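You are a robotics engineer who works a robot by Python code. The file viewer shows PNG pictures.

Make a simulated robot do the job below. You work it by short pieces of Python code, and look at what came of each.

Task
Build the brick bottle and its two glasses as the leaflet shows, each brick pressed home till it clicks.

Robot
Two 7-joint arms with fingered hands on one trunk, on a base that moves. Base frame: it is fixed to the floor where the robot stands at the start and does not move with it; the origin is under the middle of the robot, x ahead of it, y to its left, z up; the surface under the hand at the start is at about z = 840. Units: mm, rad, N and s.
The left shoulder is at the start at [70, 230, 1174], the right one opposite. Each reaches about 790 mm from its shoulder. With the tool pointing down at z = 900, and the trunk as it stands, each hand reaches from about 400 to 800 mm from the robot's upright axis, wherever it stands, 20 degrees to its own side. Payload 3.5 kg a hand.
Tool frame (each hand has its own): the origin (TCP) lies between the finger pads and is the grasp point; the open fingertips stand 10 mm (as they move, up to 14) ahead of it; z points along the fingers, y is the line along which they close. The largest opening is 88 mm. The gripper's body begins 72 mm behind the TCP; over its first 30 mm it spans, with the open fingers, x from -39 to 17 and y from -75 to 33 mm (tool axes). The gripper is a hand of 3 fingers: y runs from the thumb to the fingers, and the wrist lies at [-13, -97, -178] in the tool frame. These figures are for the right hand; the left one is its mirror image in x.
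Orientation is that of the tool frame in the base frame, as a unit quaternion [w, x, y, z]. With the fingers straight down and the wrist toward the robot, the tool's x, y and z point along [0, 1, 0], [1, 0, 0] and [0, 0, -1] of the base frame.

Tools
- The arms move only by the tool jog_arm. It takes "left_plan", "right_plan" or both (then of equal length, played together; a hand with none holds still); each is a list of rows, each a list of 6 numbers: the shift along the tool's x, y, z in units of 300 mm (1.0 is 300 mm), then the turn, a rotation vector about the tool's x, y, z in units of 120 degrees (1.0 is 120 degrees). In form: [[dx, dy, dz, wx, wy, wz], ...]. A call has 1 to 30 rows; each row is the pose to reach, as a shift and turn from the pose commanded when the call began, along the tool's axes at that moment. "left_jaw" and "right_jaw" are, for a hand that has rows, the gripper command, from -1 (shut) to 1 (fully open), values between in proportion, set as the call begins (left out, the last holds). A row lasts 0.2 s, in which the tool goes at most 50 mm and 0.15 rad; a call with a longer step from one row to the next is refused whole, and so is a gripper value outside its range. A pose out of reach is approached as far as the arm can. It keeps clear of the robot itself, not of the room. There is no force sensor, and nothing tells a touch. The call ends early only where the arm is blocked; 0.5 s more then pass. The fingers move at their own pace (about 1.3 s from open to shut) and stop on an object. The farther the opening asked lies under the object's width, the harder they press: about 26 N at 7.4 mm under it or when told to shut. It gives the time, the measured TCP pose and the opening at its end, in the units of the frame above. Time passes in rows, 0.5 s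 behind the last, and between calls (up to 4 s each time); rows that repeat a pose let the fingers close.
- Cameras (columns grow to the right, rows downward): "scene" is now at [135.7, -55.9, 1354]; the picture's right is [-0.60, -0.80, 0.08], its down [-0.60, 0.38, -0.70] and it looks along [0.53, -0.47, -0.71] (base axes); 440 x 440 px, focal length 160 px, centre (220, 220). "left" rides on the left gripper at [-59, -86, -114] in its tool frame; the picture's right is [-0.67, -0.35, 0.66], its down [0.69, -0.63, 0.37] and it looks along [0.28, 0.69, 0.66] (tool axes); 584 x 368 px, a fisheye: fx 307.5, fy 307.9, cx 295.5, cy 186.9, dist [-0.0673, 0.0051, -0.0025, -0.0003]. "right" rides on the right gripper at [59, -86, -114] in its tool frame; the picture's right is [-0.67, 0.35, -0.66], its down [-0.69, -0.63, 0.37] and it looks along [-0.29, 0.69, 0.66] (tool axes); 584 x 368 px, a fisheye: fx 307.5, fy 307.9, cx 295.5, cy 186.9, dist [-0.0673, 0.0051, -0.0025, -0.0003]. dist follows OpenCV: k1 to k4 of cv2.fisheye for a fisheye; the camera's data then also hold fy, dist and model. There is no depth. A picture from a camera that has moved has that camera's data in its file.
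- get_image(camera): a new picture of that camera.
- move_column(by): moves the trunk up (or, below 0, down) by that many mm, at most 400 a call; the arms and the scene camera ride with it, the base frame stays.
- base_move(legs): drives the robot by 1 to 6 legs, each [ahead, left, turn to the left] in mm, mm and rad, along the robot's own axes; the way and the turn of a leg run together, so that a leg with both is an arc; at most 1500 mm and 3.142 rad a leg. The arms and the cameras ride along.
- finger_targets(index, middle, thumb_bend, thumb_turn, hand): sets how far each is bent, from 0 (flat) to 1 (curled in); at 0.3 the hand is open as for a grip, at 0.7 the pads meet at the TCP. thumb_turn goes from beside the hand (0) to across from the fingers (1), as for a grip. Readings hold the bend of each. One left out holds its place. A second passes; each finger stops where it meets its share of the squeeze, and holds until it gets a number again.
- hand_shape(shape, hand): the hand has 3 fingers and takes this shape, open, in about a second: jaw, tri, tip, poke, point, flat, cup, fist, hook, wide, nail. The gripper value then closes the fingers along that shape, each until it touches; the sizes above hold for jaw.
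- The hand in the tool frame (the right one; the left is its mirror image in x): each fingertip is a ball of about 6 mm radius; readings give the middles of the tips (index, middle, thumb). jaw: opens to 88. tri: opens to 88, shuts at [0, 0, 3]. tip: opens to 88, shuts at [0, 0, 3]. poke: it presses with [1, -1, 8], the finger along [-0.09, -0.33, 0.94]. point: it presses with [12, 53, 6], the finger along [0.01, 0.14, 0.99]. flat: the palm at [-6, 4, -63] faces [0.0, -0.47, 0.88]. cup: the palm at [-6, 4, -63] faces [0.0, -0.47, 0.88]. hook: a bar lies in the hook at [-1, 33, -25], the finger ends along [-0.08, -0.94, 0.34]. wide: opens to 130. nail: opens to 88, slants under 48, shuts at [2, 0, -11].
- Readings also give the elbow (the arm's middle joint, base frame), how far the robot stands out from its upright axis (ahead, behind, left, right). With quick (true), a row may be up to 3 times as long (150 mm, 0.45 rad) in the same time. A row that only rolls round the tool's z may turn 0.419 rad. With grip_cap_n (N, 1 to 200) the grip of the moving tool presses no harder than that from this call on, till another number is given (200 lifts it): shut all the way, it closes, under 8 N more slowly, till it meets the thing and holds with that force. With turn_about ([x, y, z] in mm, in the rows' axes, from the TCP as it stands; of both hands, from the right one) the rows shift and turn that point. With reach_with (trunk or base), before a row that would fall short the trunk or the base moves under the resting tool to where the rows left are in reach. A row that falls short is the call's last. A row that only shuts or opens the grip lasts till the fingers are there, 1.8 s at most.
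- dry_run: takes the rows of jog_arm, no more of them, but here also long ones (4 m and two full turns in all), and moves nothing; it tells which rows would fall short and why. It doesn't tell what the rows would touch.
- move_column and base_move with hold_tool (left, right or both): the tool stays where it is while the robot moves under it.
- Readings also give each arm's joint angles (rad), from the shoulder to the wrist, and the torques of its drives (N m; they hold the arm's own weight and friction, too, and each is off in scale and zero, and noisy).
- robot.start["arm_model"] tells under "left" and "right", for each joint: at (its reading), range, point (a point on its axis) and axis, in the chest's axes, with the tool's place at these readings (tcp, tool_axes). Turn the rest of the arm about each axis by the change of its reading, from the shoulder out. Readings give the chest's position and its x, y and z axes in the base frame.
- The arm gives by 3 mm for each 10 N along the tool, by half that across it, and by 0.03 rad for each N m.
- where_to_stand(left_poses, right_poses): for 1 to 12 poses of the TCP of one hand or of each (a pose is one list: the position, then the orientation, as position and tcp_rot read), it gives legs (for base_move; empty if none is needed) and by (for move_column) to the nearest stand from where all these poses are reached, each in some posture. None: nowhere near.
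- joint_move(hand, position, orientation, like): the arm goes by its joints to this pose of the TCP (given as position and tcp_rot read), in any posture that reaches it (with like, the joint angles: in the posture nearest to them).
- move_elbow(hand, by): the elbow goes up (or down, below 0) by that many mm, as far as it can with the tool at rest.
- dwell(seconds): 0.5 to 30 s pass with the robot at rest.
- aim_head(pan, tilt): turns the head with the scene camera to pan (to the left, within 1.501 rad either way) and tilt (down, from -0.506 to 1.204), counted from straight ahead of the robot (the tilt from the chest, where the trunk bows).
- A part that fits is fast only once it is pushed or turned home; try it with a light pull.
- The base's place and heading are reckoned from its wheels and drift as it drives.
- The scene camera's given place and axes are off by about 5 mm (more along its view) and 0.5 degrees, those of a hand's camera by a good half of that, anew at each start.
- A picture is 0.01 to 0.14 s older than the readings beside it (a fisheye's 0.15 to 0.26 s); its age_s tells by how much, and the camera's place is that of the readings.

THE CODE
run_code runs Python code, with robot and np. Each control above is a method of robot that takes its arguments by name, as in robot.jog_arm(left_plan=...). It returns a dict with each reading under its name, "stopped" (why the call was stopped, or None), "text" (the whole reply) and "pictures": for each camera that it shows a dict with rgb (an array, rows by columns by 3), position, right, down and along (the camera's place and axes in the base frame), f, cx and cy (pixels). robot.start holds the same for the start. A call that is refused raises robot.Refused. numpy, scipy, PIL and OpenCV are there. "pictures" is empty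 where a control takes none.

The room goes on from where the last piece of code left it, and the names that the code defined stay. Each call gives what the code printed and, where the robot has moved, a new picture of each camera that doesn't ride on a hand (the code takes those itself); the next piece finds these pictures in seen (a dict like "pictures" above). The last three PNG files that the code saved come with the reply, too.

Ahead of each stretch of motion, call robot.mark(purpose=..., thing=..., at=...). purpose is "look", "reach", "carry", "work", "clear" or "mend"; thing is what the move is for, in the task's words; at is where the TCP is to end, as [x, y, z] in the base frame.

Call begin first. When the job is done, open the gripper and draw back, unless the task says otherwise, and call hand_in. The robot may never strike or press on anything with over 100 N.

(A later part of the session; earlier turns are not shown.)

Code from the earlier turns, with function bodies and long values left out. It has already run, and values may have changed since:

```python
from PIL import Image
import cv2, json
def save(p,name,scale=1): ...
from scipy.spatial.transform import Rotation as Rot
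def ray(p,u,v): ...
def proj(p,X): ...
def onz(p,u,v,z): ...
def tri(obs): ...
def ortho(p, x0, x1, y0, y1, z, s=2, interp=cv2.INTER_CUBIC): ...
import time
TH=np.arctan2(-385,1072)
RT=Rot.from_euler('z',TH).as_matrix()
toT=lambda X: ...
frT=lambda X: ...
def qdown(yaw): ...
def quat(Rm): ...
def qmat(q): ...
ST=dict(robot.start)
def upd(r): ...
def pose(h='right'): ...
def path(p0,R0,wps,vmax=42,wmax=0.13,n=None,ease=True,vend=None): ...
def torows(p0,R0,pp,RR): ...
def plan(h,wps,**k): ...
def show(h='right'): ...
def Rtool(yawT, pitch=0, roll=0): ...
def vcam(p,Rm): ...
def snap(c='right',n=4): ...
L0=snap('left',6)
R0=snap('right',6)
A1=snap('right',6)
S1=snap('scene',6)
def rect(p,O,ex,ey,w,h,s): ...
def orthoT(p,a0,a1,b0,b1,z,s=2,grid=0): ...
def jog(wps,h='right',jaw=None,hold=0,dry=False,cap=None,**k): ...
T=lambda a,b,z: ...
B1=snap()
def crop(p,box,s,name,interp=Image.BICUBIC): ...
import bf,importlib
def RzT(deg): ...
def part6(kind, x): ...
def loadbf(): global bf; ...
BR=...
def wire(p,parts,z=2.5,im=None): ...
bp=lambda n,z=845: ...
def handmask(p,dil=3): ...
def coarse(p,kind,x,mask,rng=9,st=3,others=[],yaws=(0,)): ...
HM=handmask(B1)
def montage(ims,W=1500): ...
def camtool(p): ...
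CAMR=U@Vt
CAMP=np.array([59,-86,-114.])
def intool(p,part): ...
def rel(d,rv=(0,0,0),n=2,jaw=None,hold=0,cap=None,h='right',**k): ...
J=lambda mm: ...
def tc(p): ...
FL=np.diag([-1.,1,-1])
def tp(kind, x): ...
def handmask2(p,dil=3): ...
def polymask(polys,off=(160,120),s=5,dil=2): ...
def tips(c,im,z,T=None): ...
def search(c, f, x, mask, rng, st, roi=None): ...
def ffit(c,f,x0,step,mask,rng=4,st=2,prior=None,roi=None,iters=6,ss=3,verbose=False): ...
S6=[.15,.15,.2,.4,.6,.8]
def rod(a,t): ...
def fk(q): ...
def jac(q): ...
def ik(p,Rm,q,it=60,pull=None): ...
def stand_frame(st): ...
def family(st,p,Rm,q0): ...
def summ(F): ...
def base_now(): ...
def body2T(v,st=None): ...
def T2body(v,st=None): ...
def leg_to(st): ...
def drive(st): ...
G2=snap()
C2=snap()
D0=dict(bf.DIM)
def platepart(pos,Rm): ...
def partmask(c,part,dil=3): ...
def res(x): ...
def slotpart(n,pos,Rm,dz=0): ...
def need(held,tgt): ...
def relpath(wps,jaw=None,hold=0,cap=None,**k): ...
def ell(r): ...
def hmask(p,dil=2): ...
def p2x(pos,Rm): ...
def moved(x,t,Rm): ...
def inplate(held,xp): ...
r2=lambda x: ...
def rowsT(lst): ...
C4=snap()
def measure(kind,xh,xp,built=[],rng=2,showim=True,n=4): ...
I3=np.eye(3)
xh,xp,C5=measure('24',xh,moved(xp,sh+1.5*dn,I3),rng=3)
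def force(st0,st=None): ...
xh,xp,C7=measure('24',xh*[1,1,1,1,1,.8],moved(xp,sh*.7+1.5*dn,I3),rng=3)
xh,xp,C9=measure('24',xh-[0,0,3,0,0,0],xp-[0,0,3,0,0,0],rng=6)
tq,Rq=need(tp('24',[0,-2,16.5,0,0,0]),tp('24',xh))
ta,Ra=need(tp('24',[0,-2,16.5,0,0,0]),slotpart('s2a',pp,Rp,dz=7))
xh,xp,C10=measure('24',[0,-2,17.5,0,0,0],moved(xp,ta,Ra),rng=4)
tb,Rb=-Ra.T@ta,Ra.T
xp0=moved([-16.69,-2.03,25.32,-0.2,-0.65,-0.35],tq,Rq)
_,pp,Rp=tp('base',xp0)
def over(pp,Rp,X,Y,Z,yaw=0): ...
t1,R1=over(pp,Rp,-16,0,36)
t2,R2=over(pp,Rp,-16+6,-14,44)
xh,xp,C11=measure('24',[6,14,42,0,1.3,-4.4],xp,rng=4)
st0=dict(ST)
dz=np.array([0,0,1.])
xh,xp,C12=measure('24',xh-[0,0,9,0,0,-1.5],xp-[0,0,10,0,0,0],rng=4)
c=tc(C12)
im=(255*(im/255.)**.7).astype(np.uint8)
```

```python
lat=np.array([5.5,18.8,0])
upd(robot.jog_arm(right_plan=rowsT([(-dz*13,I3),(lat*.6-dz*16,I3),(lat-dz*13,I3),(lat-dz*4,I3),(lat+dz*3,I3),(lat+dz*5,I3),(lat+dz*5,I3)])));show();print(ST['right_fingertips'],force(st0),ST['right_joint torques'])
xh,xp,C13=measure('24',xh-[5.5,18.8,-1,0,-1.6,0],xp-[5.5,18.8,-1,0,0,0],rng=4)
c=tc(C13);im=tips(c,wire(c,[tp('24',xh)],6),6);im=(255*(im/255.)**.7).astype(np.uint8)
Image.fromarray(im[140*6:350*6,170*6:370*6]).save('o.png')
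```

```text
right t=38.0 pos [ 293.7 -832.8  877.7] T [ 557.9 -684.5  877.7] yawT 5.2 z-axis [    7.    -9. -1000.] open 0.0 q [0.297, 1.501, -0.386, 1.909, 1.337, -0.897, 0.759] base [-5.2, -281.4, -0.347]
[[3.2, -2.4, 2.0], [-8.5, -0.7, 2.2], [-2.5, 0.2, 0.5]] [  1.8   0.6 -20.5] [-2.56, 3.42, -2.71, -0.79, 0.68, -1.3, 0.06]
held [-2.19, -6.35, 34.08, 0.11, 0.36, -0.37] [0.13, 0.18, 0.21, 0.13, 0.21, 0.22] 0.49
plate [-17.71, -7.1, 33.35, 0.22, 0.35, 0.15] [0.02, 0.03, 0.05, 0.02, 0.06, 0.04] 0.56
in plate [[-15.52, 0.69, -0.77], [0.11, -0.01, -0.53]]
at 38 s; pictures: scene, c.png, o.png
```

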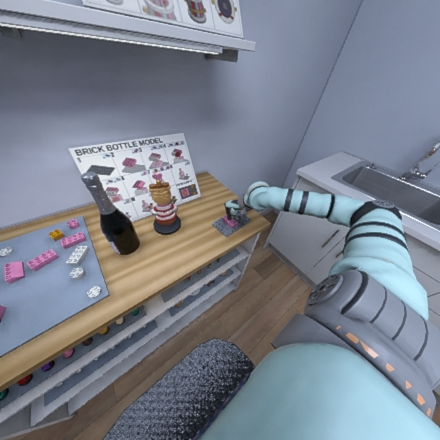

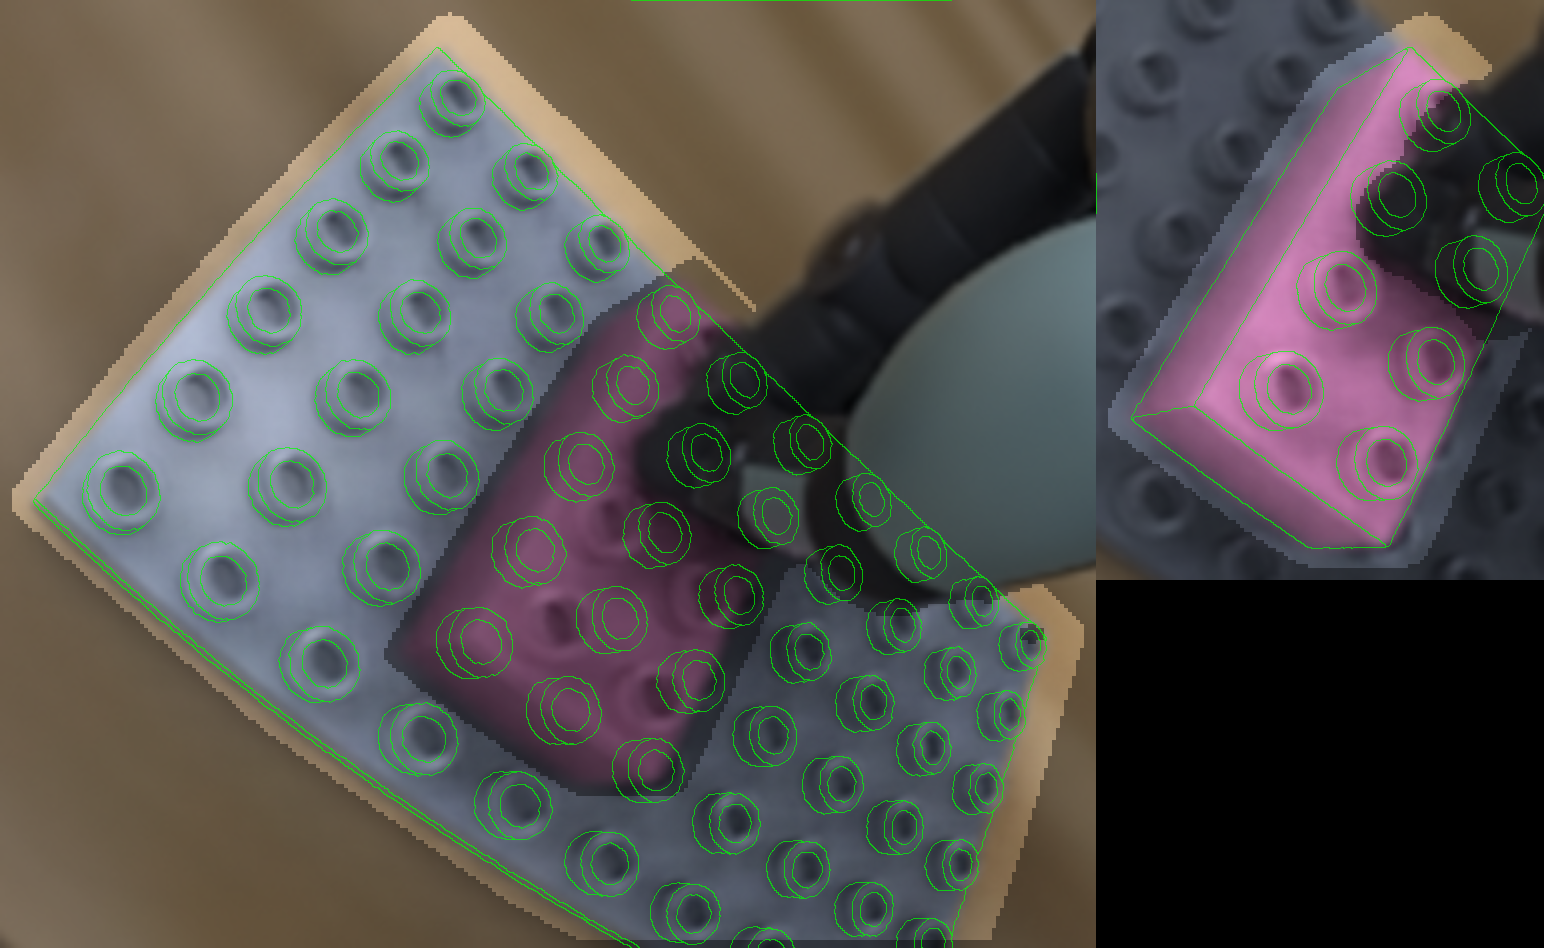

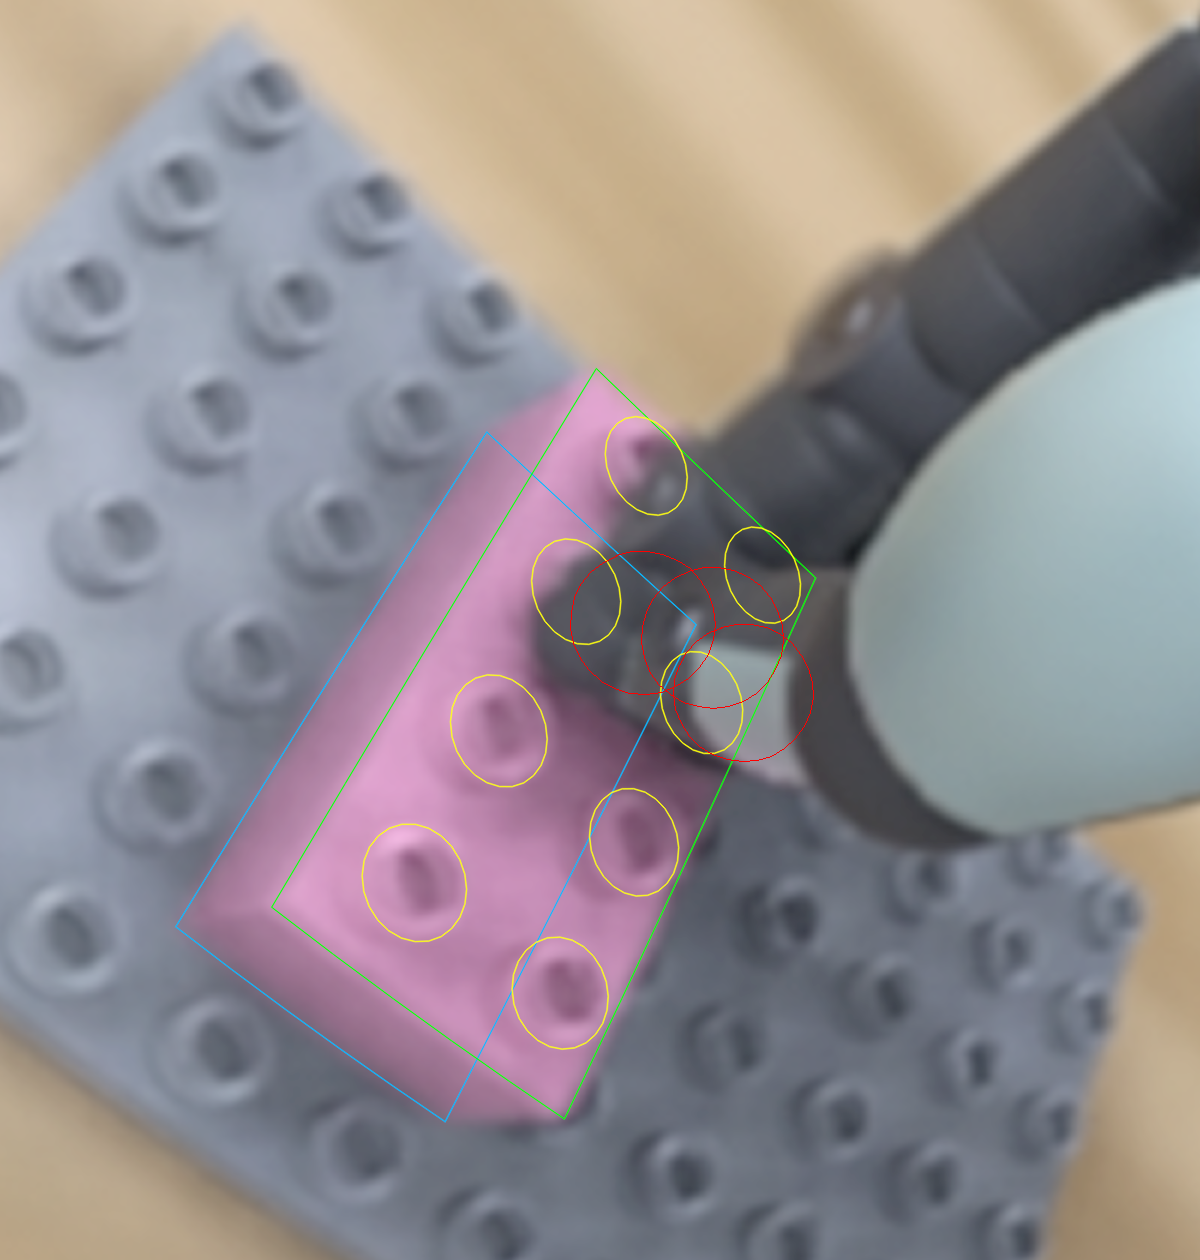

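```python
p,Rm=pose()
robot.mark(purpose='clear',thing='pink 2x4 brick',at=list(T(530,-680,935)))
# the commanded pose is 14 mm under the measured one
p0=p-[0,0,14]
pp_,RR_=path(p0,Rm,[(p+[0,0,22],Rm),(T(528,-672,935),Rtool(8))],vmax=35)
rows=torows(p0,Rm,pp_,RR_);rows+=[rows[-1]]
upd(robot.jog_arm(right_plan=rows,right_jaw=J(78)));show()
p1,R1=pose()
xp=moved(xp,Rm.T@(p1-p),Rm.T@R1);_,pp,Rp=tp('base',xp)
xh,xp,C14=measure('24',p2x(*slotpart('s2a',pp,Rp)[1:]),xp,rng=4)
save(C14,'r.png',2)
```

```text
right t=39.9 pos [ 268.5 -814.4  934.5] T [ 528.  -675.7  934.5] yawT 8.0 z-axis [   -9.     5. -1000.] open 76.1 q [0.154, 1.789, -0.255, 2.058, 1.524, -0.78, 0.747] base [-5.2, -281.4, -0.347]
held [-16.67, 23.89, 91.24, 6.87, 3.41, -1.58] [0.69, 0.93, 1.3, 0.33, 0.62, 0.95] 1.28
plate [-32.53, 17.51, 91.37, 4.24, 0.27, 1.78] [0.07, 0.16, 0.27, 0.08, 0.21, 0.18] 0.76
in plate [[-16.29, 5.19, -0.33], [-2.77, -2.88, -3.58]]
at 40 s; pictures: scene, c.png, r.png
```

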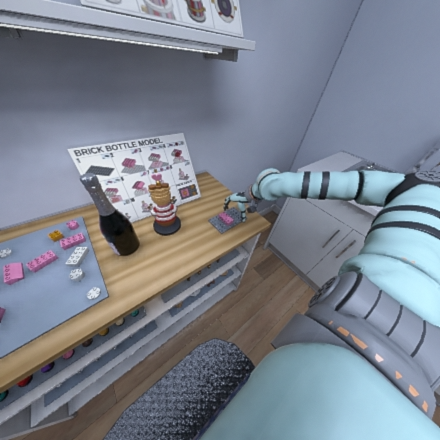

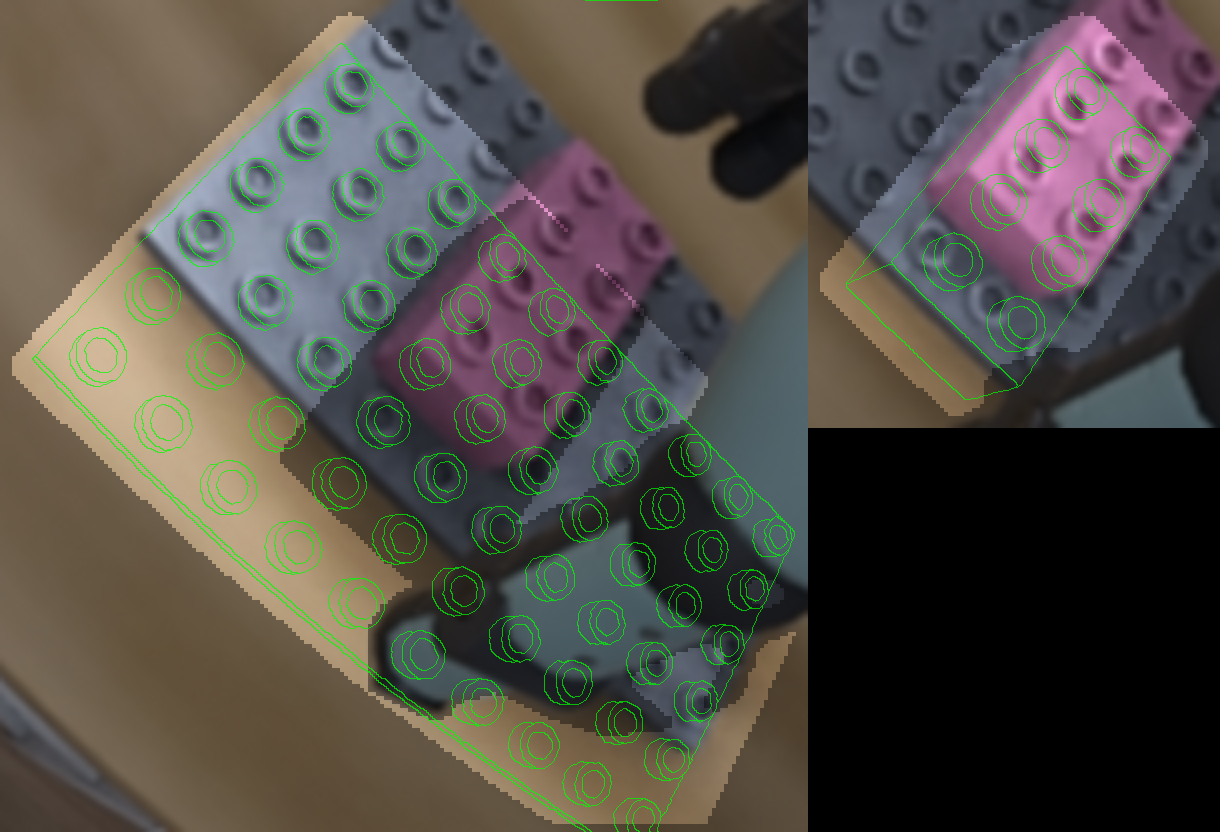

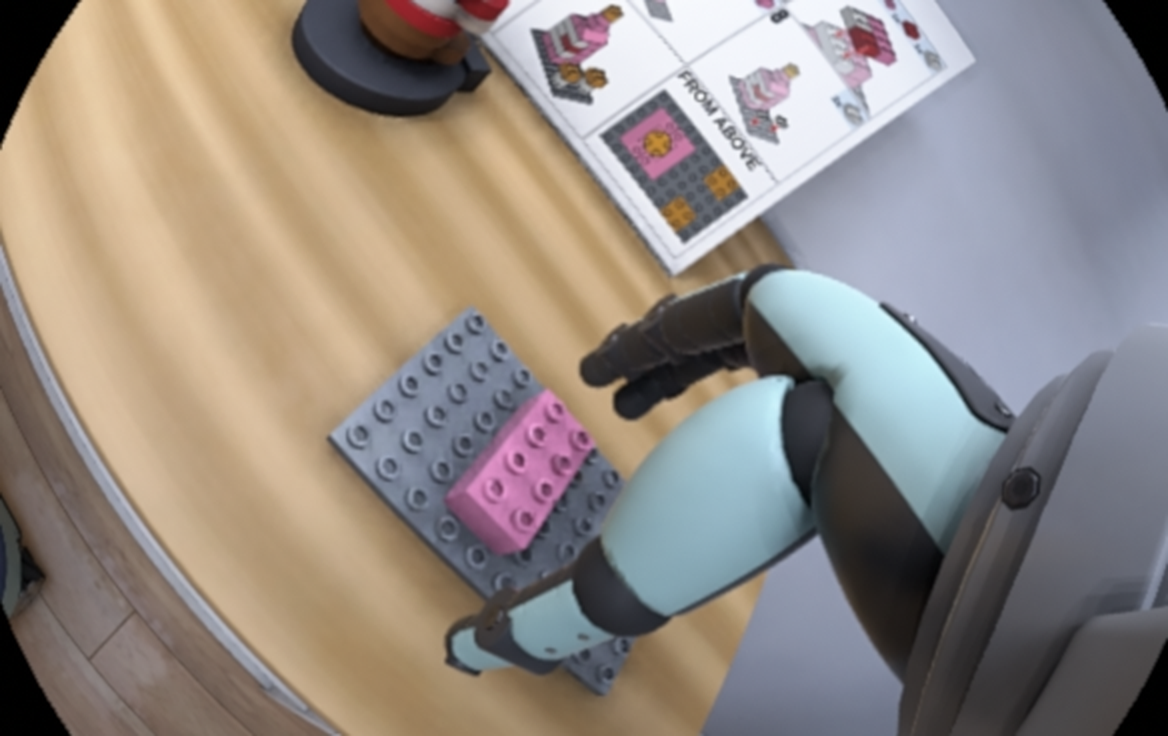

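```python
def modelparts(x,built):
    _,pp,Rp=tp('base',x);return [platepart(pp,Rp)]+[slotpart(s,pp,Rp) for s in built]
def toolpose(p): # tool pose in the base frame, from the picture's camera data
    A=np.array([p['right'],p['down'],p['along']]);Rm=A.T@CAMR;U,_,Vt=np.linalg.svd(Rm);Rm=U@Vt
    P1=p['position']-Rm@CAMP;return (P1+np.array(p['st']['right_position']))/2,Rm
def world(p,x):
    P,Rm=toolpose(p);_,pp,Rp=tp('base',x);return P+Rm@pp,Rm@Rp
def descT(pos,Rm): return r2(toT(pos)),round(float(np.degrees(np.arctan2(Rm[1,1],Rm[0,1])-TH)),1)
c=tc(C14);m=hmask(C14);SP=[.15,.15,.2,.15,.2,.2]
xp,sd,v=ffit(c,lambda x:modelparts(x,['s2a']),[-32,49,90,3.5,0,0],SP,m,rng=4,st=2,ss=2);print(r2(xp),v.cost)
PLATE=world(C14,xp);print(descT(*PLATE),'was',descT(*world(C2,[-19.97,47.51,103.43,0.34,0.02,0])))
Image.fromarray(bf.overlay(v,5)).save('c.png')
xp14=xp
tests={'C5':(C5,[-2.45,-5.0,25.6,-1.43,7.9,-7.94],[-18.64,-4.87,26.81,-1.28,7.26,-6.77]),
'C4':(C4,[-2.5,-4.64,26.11,-0.93,7.29,-6.66],[-17.91,-4.74,28.03,-1.23,7.23,-6.89]),
'C7':(C7,[-3.46,-4.51,25.6,-1.42,8.73,-11.53],[-19.35,-4.47,25.27,-1.22,7.76,-6.91]),
'C9':(C9,[-0.64,-2.43,23.31,-0.13,0.61,-4.49],[-16.69,-2.03,25.32,-0.2,-0.65,-0.35]),
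'C10':(C10,[-1.08,-1.49,16.88,0.38,-0.01,-1.49],[-16.85,-1.27,19.6,0.25,-1.34,2.94]),
'C11':(C11,[4.56,14.6,42.78,0.15,0.45,-3.54],[-11.32,13.96,43.97,0.23,-0.22,0.22]),
'C14':(C14,p2x(*modelparts(xp,['s2a'])[1][1:]),xp)}
for n,(p,xh_,xp_) in tests.items():
    c=tc(p);m=hmask(p)
    def f(x):
        bf.DIM.update(gap=float(x[6]),H=19.2);return [[tp('24',x[:6])]]
    v=bf.View(c,ray,proj,[tp('24',xh_)],mask=m,margin=5);x0=list(xh_)+[.2]
    x,sd=bf.fit([v],f,x0,S6+[.15],iters=8);bf.DIM.update(D0)
    print(n,[r2(q) for q in inplate(tp('24',x),xp_)],'gap',round(x[6],2),r2(sd[:3]),round(v.cost,3))
```

```text
[-34.73, 48.73, 90.61, 5.86, -0.6, -0.1] 0.6350467220483087
([580.83, -701.95, 843.68], 2.1) was ([554.15, -702.7, 844.87], 5.0)
C5 [[-15.78, 0.25, 2.81], [0.14, -0.52, -1.26]] gap 0.13 [0.12, 0.2, 0.23] 0.555
C4 [[-15.1, 0.03, 3.79], [-0.27, -0.06, 0.25]] gap 0.21 [0.12, 0.19, 0.22] 0.504
C7 [[-15.72, 0.34, 1.43], [-0.08, -1.09, -4.66]] gap 0.17 [0.14, 0.22, 0.25] 0.591
C9 [[-16.05, -0.33, 2.1], [-0.09, -1.28, -4.1]] gap 0.19 [0.11, 0.18, 0.19] 0.537
C10 [[-15.86, -0.18, 1.84], [-0.17, -1.31, -4.42]] gap 0.17 [0.13, 0.22, 0.22] 0.504
C11 [[-15.83, 0.69, 0.99], [0.08, -0.63, -3.79]] gap 0.18 [0.13, 0.23, 0.27] 0.63
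C14 [[-16.11, 0.18, -0.08], [0.11, 0.13, 0.06]] gap 0.27 [0.32, 0.6, 0.7] 0.811
at 40 s; pictures: c.png
```

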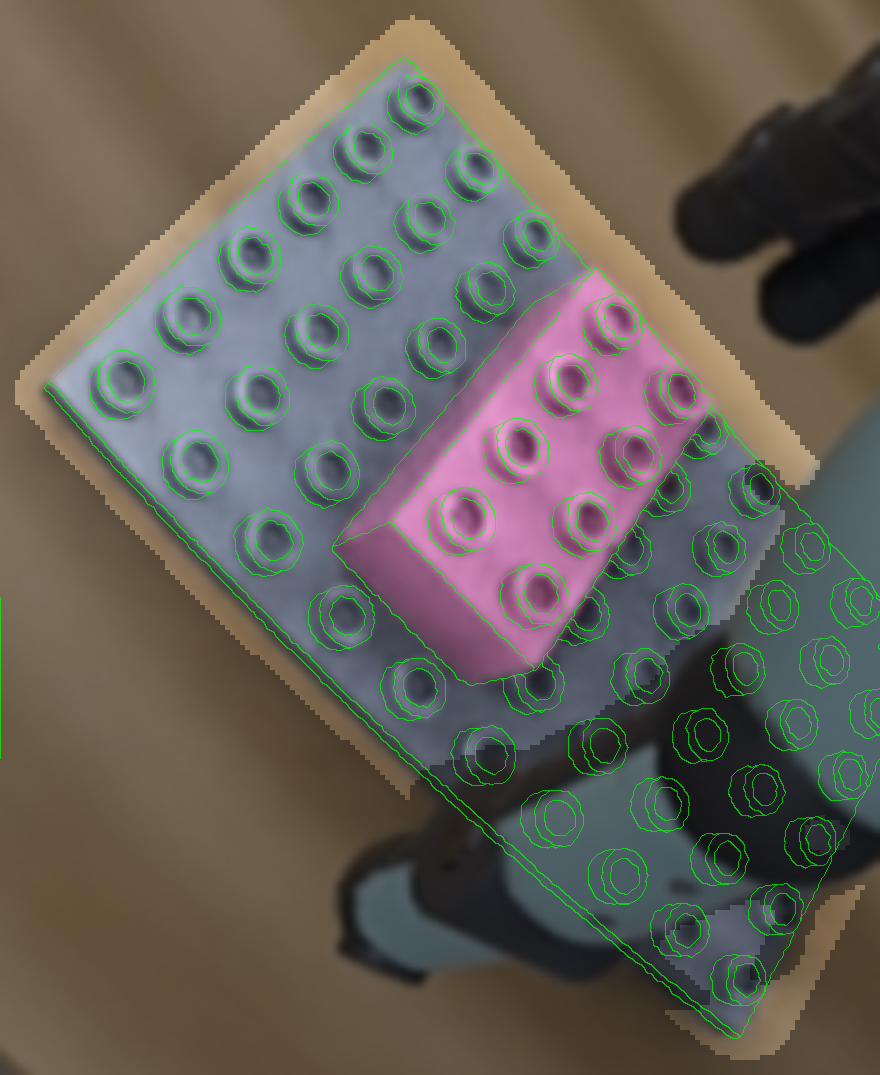

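```python
ZM=845.3
def fitmat(p,n,x0,mask=None,rng=10,yaws=(0,),z=ZM):
    k=BR[n][0];x=coarse(p,k,[x0[0],x0[1],z,x0[2],0,0],mask,rng=rng,st=rng/3,yaws=yaws)
    f=lambda x:[part6(k,[x[0],x[1],z,x[2],0,0])]
    x,sd,v=ffit(p,f,x[[0,1,3]],[.4,.4,1],mask,rng=0,iters=4);return x,v
ims=[];MAP={}
mG2=hmask(G2)|partmask(tc(G2),tp('24',[-1.5,-4,24.6,1.4,1.3,0]))
for n,p,m,x0,ys in [('S1',B1,HM,(618.4,33.2,166.4),0),('O1',B1,HM,(683,92,42.7),0),('Pk',B1,HM,(754,60.5,5.4),0),('S2',B1,HM,(753,-5.4,5.1),0),('P2',B1,HM,(753.5,-71.6,-70.7),0),
  ('P4',B1,HM,(712.5,183,72),0),('Wr2',B1,HM,(739,113.4,12.6),0),('W2',B1,HM,(604.3,157,29.1),0),('Wp2',B1,HM,(856,22,0),1),('Rd',B1,HM,(818,119,-8),1),
  ('Wp1',G2,mG2,(558,-177,24),1),('Wr1',G2,mG2,(640,-152,-25),1),('W1',G2,mG2,(714,-160,-38),0),('P3',G2,mG2,(795,-155,-87),0),('O2',G2,mG2,(852,-110,17),1),('Pr',G2,mG2,(882,-166,20),1)]:
    x,v=fitmat(p,n,x0,m,rng=9,yaws=(-20,-10,0,10,20) if ys else (0,));MAP[n]=x;print(n,r2(x),round(v.cost,2));ims.append(bf.overlay(v,4))
Image.fromarray(montage(ims)).save('c.png');ims=[]
for n,x0 in [('P4',(720,185,73)),('Rd',(828,120,-8)),('W2',(607,160,30)),('Ws',(592,225,-7)),('Or',(808,195,30)),('P5',(905,140,-88))]:
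    x,v=fitmat(L0,n,x0,None,rng=12,yaws=(-20,-10,0,10,20) if n=='Or' else (0,));MAP['L'+n]=x;print('L',n,r2(x),round(v.cost,2));ims.append(bf.overlay(v,6))
Image.fromarray(montage(ims)).save('o.png')
```

```text
S1 [618.5, 33.18, 166.43] 0.42
O1 [682.68, 91.64, 42.76] 0.62
Pk [753.57, 60.57, 5.27] 0.52
S2 [753.5, -5.71, 5.03] 0.54
P2 [753.88, -71.77, -70.67] 0.66
P4 [712.35, 182.87, 72.07] 0.45
Wr2 [738.62, 113.32, 12.55] 0.55
W2 [604.06, 156.79, 29.15] 0.74
Wp2 [856.61, 24.09, -7.05] 0.37
Rd [817.66, 119.79, -7.98] 0.32
Wp1 [556.6, -176.84, 23.98] 0.5
Wr1 [639.89, -149.98, -25.4] 0.52
W1 [710.58, -160.15, -35.1] 0.77
P3 [789.83, -155.53, -86.7] 1.09
O2 [844.61, -112.19, 18.0] 1.38
Pr [875.34, -163.81, 16.21] 0.99
L P4 [722.26, 182.34, 72.53] 0.4
L Rd [830.31, 118.58, -7.7] 0.41
L W2 [611.23, 155.33, 29.3] 0.69
L Ws [594.47, 223.8, -7.97] 0.79
L Or [805.85, 191.47, 44.95] 0.36
L P5 [906.13, 137.69, -88.52] 0.69
at 40 s; pictures: c.png, o.png
```

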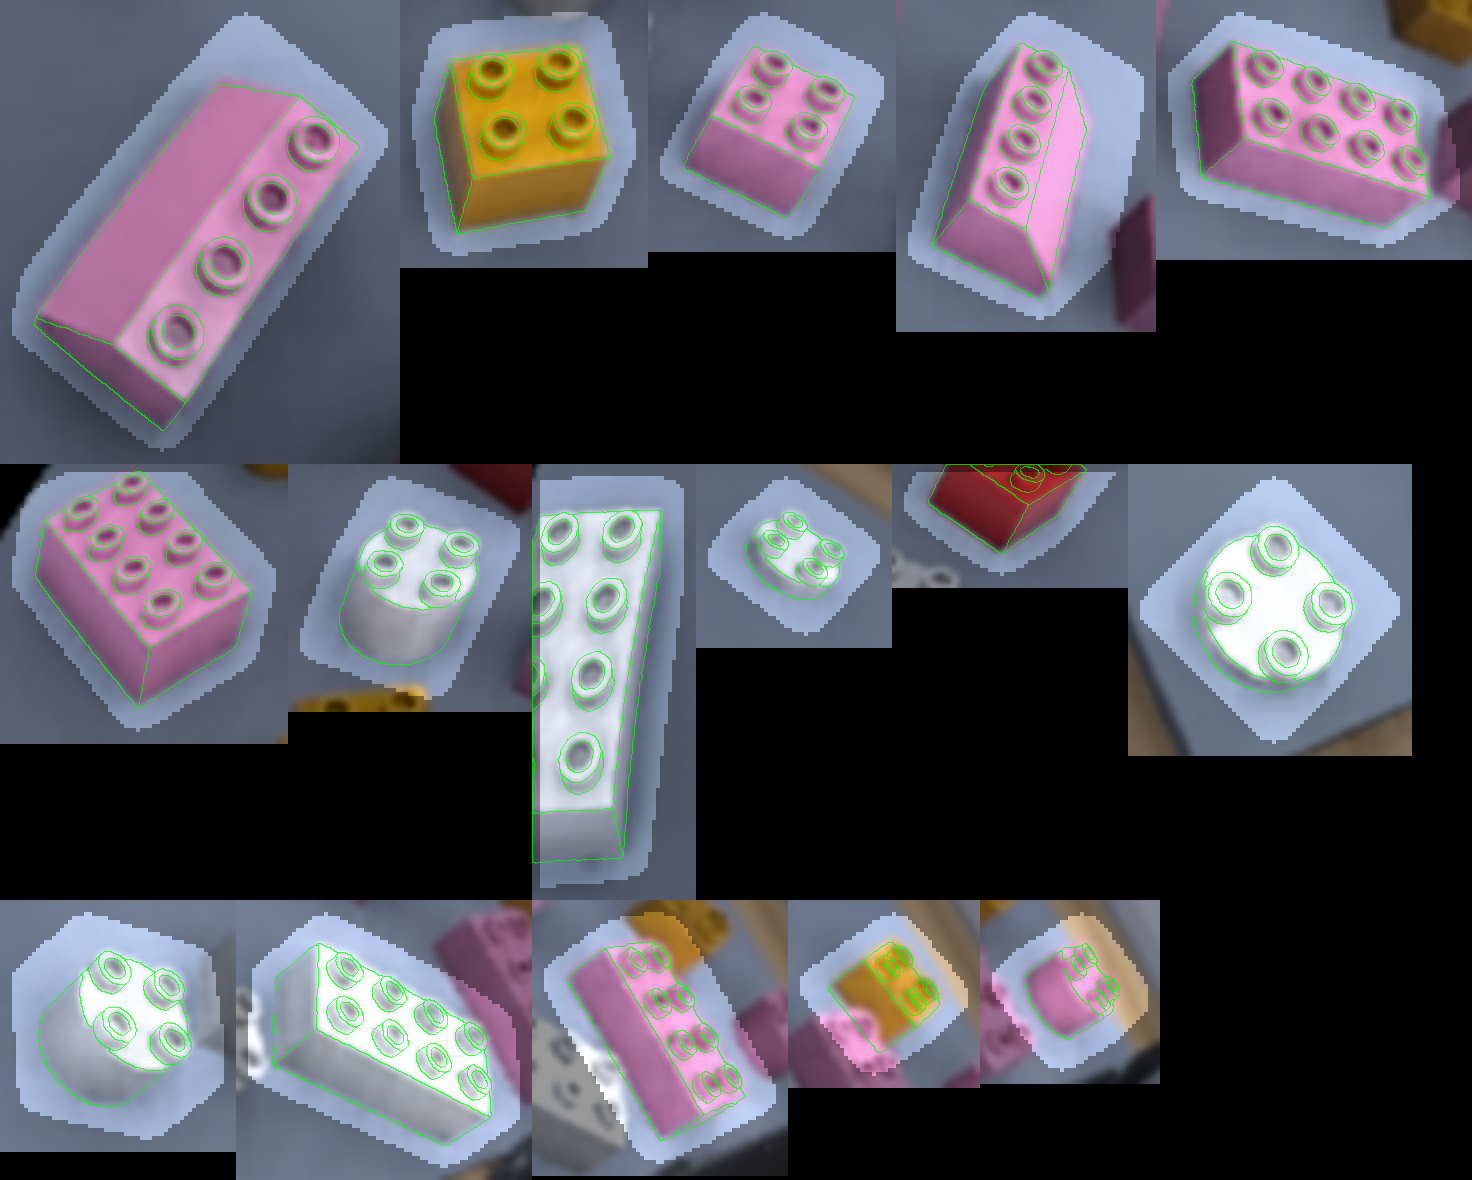

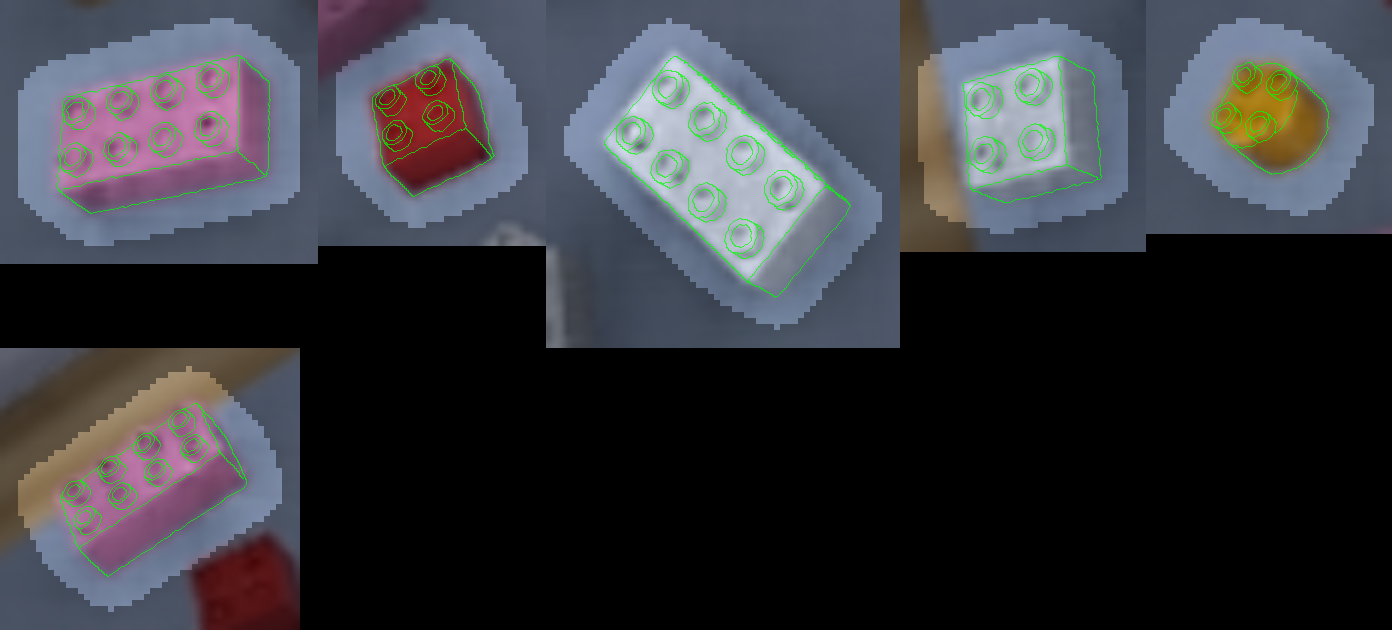

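```python
for n in list(BR):
    if n in MAP: BR[n][1:]=list(map(float,MAP[n]))
BR['Ws'][1:]=[588,225,-8];BR['Or'][1:]=[793.5,192.5,45];BR['P5'][1:]=[891.5,139,-88.5];BR['P3'][1:]=[792,-155.5,-86.7];BR['O2'][1:]=[848,-111,18];BR['Pr'][1:]=[878,-164,16]
del BR['P1'];BUILT=['s2a']
print('back edge',toT(onz(B1,690/2.5,88/2.5,841)),toT(onz(B1,570/2.5,0,841)))
HP_=np.array([[0,50,0,12],[0,-50,0,12],[0,45,-30,20],[0,38,-62,26],[0,-48,-35,16],[-11,-20,-95,45],[-12,-62,-135,45],[-13,-97,-178,52],[59,-86,-122,30],[25,-95,-150,25]],float)
def obst(P,build=True): # distance of table-frame points to the things on the table
    P=np.atleast_2d(P);d=[]
    def cyl(a,b,z0,z1,r): return np.hypot(np.maximum(np.hypot(P[:,0]-a,P[:,1]-b)-r,0),np.maximum(P[:,2]-z1,0))
    d+=[cyl(688,-304,840,1020,45),cyl(680,-301,840,1145,22),cyl(696,-463,840,870,58),cyl(696,-463,840,1095,48),993-P[:,0]]
    zz=np.clip(P[:,2]+.4*(P[:,0]-802-.53*(P[:,2]-840)),840,1105);da=np.maximum(802+.53*(zz-840)-P[:,0],0)
    d.append(np.sqrt(da**2+np.maximum(P[:,2]-zz,0)**2+np.maximum(np.abs(P[:,1]+487)-216,0)**2))
    return np.min(d,0)
def handclear(pT,RmT): return float((obst(HP_[:,:3]@RmT.T+pT)-HP_[:,3]).min())
def armclear(ps):
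    P=np.concatenate([np.linspace(ps[1],ps[3],5),np.linspace(ps[3],ps[5],7)]);return float((obst(P)-52).min())
RTy=lambda yaw:RT.T@Rtool(yaw)
def shoulder(st): return body2T([69,-236,1149],st)
QN=[.5,1.5,-.5,1.8,1.5,-1.2,1.0]
def evalstand(st,pT,yaw):
    F=family(st,frT(pT),Rtool(yaw),QN) or family(st,frT(pT),Rtool(yaw),[.8,1.0,-.3,1.4,2.4,-2.2,-.3])
    if not F: return -1,-1,None
    G=[f for f in F if f[2]>.1] or F
    return max(f[2] for f in F),min(armclear(f[1]) for f in G),max(F,key=lambda f:f[2])
def beststands(pT,yaw,frm,n=4,wmax=525):
    w=np.array(pT)+RTy(yaw)@[-13,-97,-178];C=[]
    for h in(0,10,20,30,40):
        for a in(110,130,150,170):
            if a+240*np.cos(np.radians(h))+210*np.sin(np.radians(h))>450: continue
            for b in range(-280,400,25):
                d=np.linalg.norm((w-shoulder((a,b,h)))[:2])
                if 330<d<wmax: C.append((np.hypot(a-frm[0],b-frm[1])+6*abs(h-frm[2])+.5*max(0,d-480),(a,b,h),d))
    C.sort();out=[]
    for c,st,d in C[:150]:
        if np.hypot(*(shoulder(st)-[685,-302,0])[:2])<420: continue
        mg,cl,f=evalstand(st,pT,yaw)
        if mg>.3 and cl>45: out.append((st,round(d),round(mg,2),round(cl),np.round(f[0],1).tolist()))
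        if len(out)>=n:break
    return out
def arc(s0,s1,n=15):
    d=T2body([s1[0],s1[1],0],s0)[:2];th=np.radians(s1[2]-s0[2])+1e-6
    V=lambda t:np.array([[np.sin(t),-(1-np.cos(t))],[1-np.cos(t),np.sin(t)]])/th
    u=np.linalg.solve(V(th),d);return [tuple(body2T(np.r_[V(th*f)@u,0],s0)[:2])+(s0[2]+np.degrees(th)*f,) for f in np.linspace(0,1,n)]
def arcclear(s0,s1,vb,yawb):
    return min(handclear(body2T(vb,s),RTy(yawb+s[2])) for s in arc(s0,s1))
t=time.time();print(beststands([712,183,862],72,base_now()),time.time()-t)
for st in [(90,-270,0),(130,-270,0),(150,-270,0),(150,-220,0),(130,-320,0)]:
    print(st,[np.round(evalstand(st,[575,-675,z],y)[:2],2).tolist() for y,z in[(2,862),(92,880),(-88,880),(2,1000)]])
```

```text
back edge [944.  -49.7 841. ] [952.4  47.6 841. ]
[((170, 70, 0), 521, np.float64(0.74), 130, [1.6, 0.3, -1.6, 1.1, 2.0, -0.7, -0.1]), ((150, 20, 10), 522, np.float64(0.83), 111, [1.6, 0.4, -1.6, 1.1, 1.9, -0.7, 0.0]), ((170, 95, 0), 509, np.float64(0.82), 130, [1.6, 0.4, -1.6, 1.2, 2.0, -0.7, -0.1]), ((170, 45, 10), 491, np.float64(0.95), 87, [1.6, 0.5, -1.6, 1.3, 1.8, -0.7, 0.2])] 0.5452542304992676
(90, -270, 0) [[0.64, 149.78], [0.48, 225.8], [-1, -1], [0.57, 227.63]]
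(130, -270, 0) [[0.5, 134.32], [0.43, 225.79], [-1, -1], [0.44, 227.48]]
(150, -270, 0) [[0.44, 127.61], [0.41, 225.78], [-1, -1], [0.36, 227.45]]
(150, -220, 0) [[0.57, 116.91], [0.35, 225.8], [-1, -1], [0.46, 227.45]]
(130, -320, 0) [[0.4, 203.02], [0.5, 225.78], [-1, -1], [0.33, 227.51]]
at 40 s; pictures: none, as the robot has not moved
```

```python
Image.fromarray(np.concatenate([orthoT(p,800,1060,-330,300,842,2,50) for p in (B1,R0,L0)])).save('o.png')
```

```text
at 40 s; pictures: o.png
```

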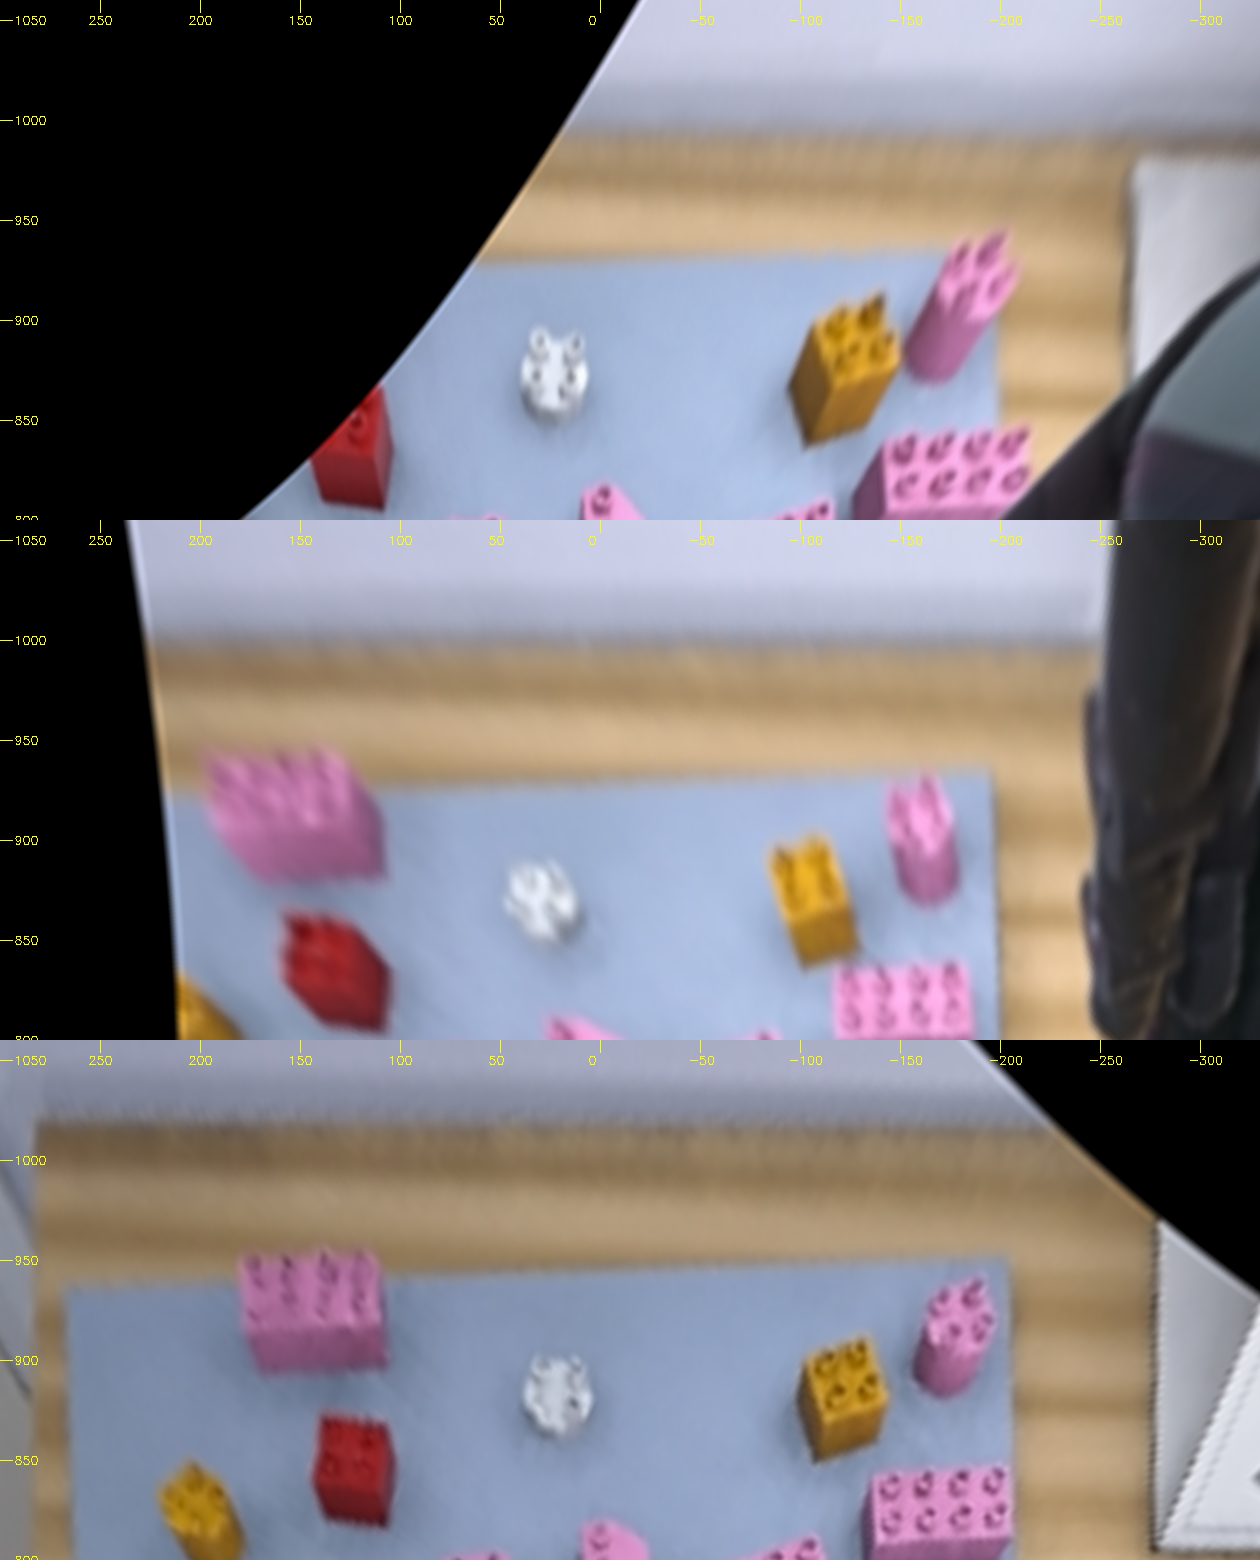

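```python
def drawcyl(p,im,z_,a,b,r,zs):
    an=np.linspace(0,2*np.pi,40)
    for z in zs:
        uv=(proj(p,frT(np.c_[a+r*np.cos(an),b+r*np.sin(an),np.full(40,z)]))+.5)*z_-.5
        cv2.polylines(im,[uv.round().astype(np.int32)],False,(0,255,0),1)
S2=snap('scene',4);ims=[]
for p,z_,box in[(R0,3,(220,150,420,368)),(A1,3,(0,50,260,360)),(S1,6,(215,135,295,220)),(S2,6,(70,160,190,265))]:
    im=cv2.resize(p['rgb'],None,fx=z_,fy=z_,interpolation=cv2.INTER_CUBIC)
    drawcyl(p,im,z_,688,-304,45,[842,900,960]);drawcyl(p,im,z_,680,-301,22,[1080,1140]);drawcyl(p,im,z_,696,-463,58,[850]);drawcyl(p,im,z_,696,-463,48,[930,1030])
    ims.append(im[box[1]*z_:box[3]*z_,box[0]*z_:box[2]*z_])
Image.fromarray(montage(ims,1400)).save('o.png')
```

```text
at 40 s; pictures: o.png
```

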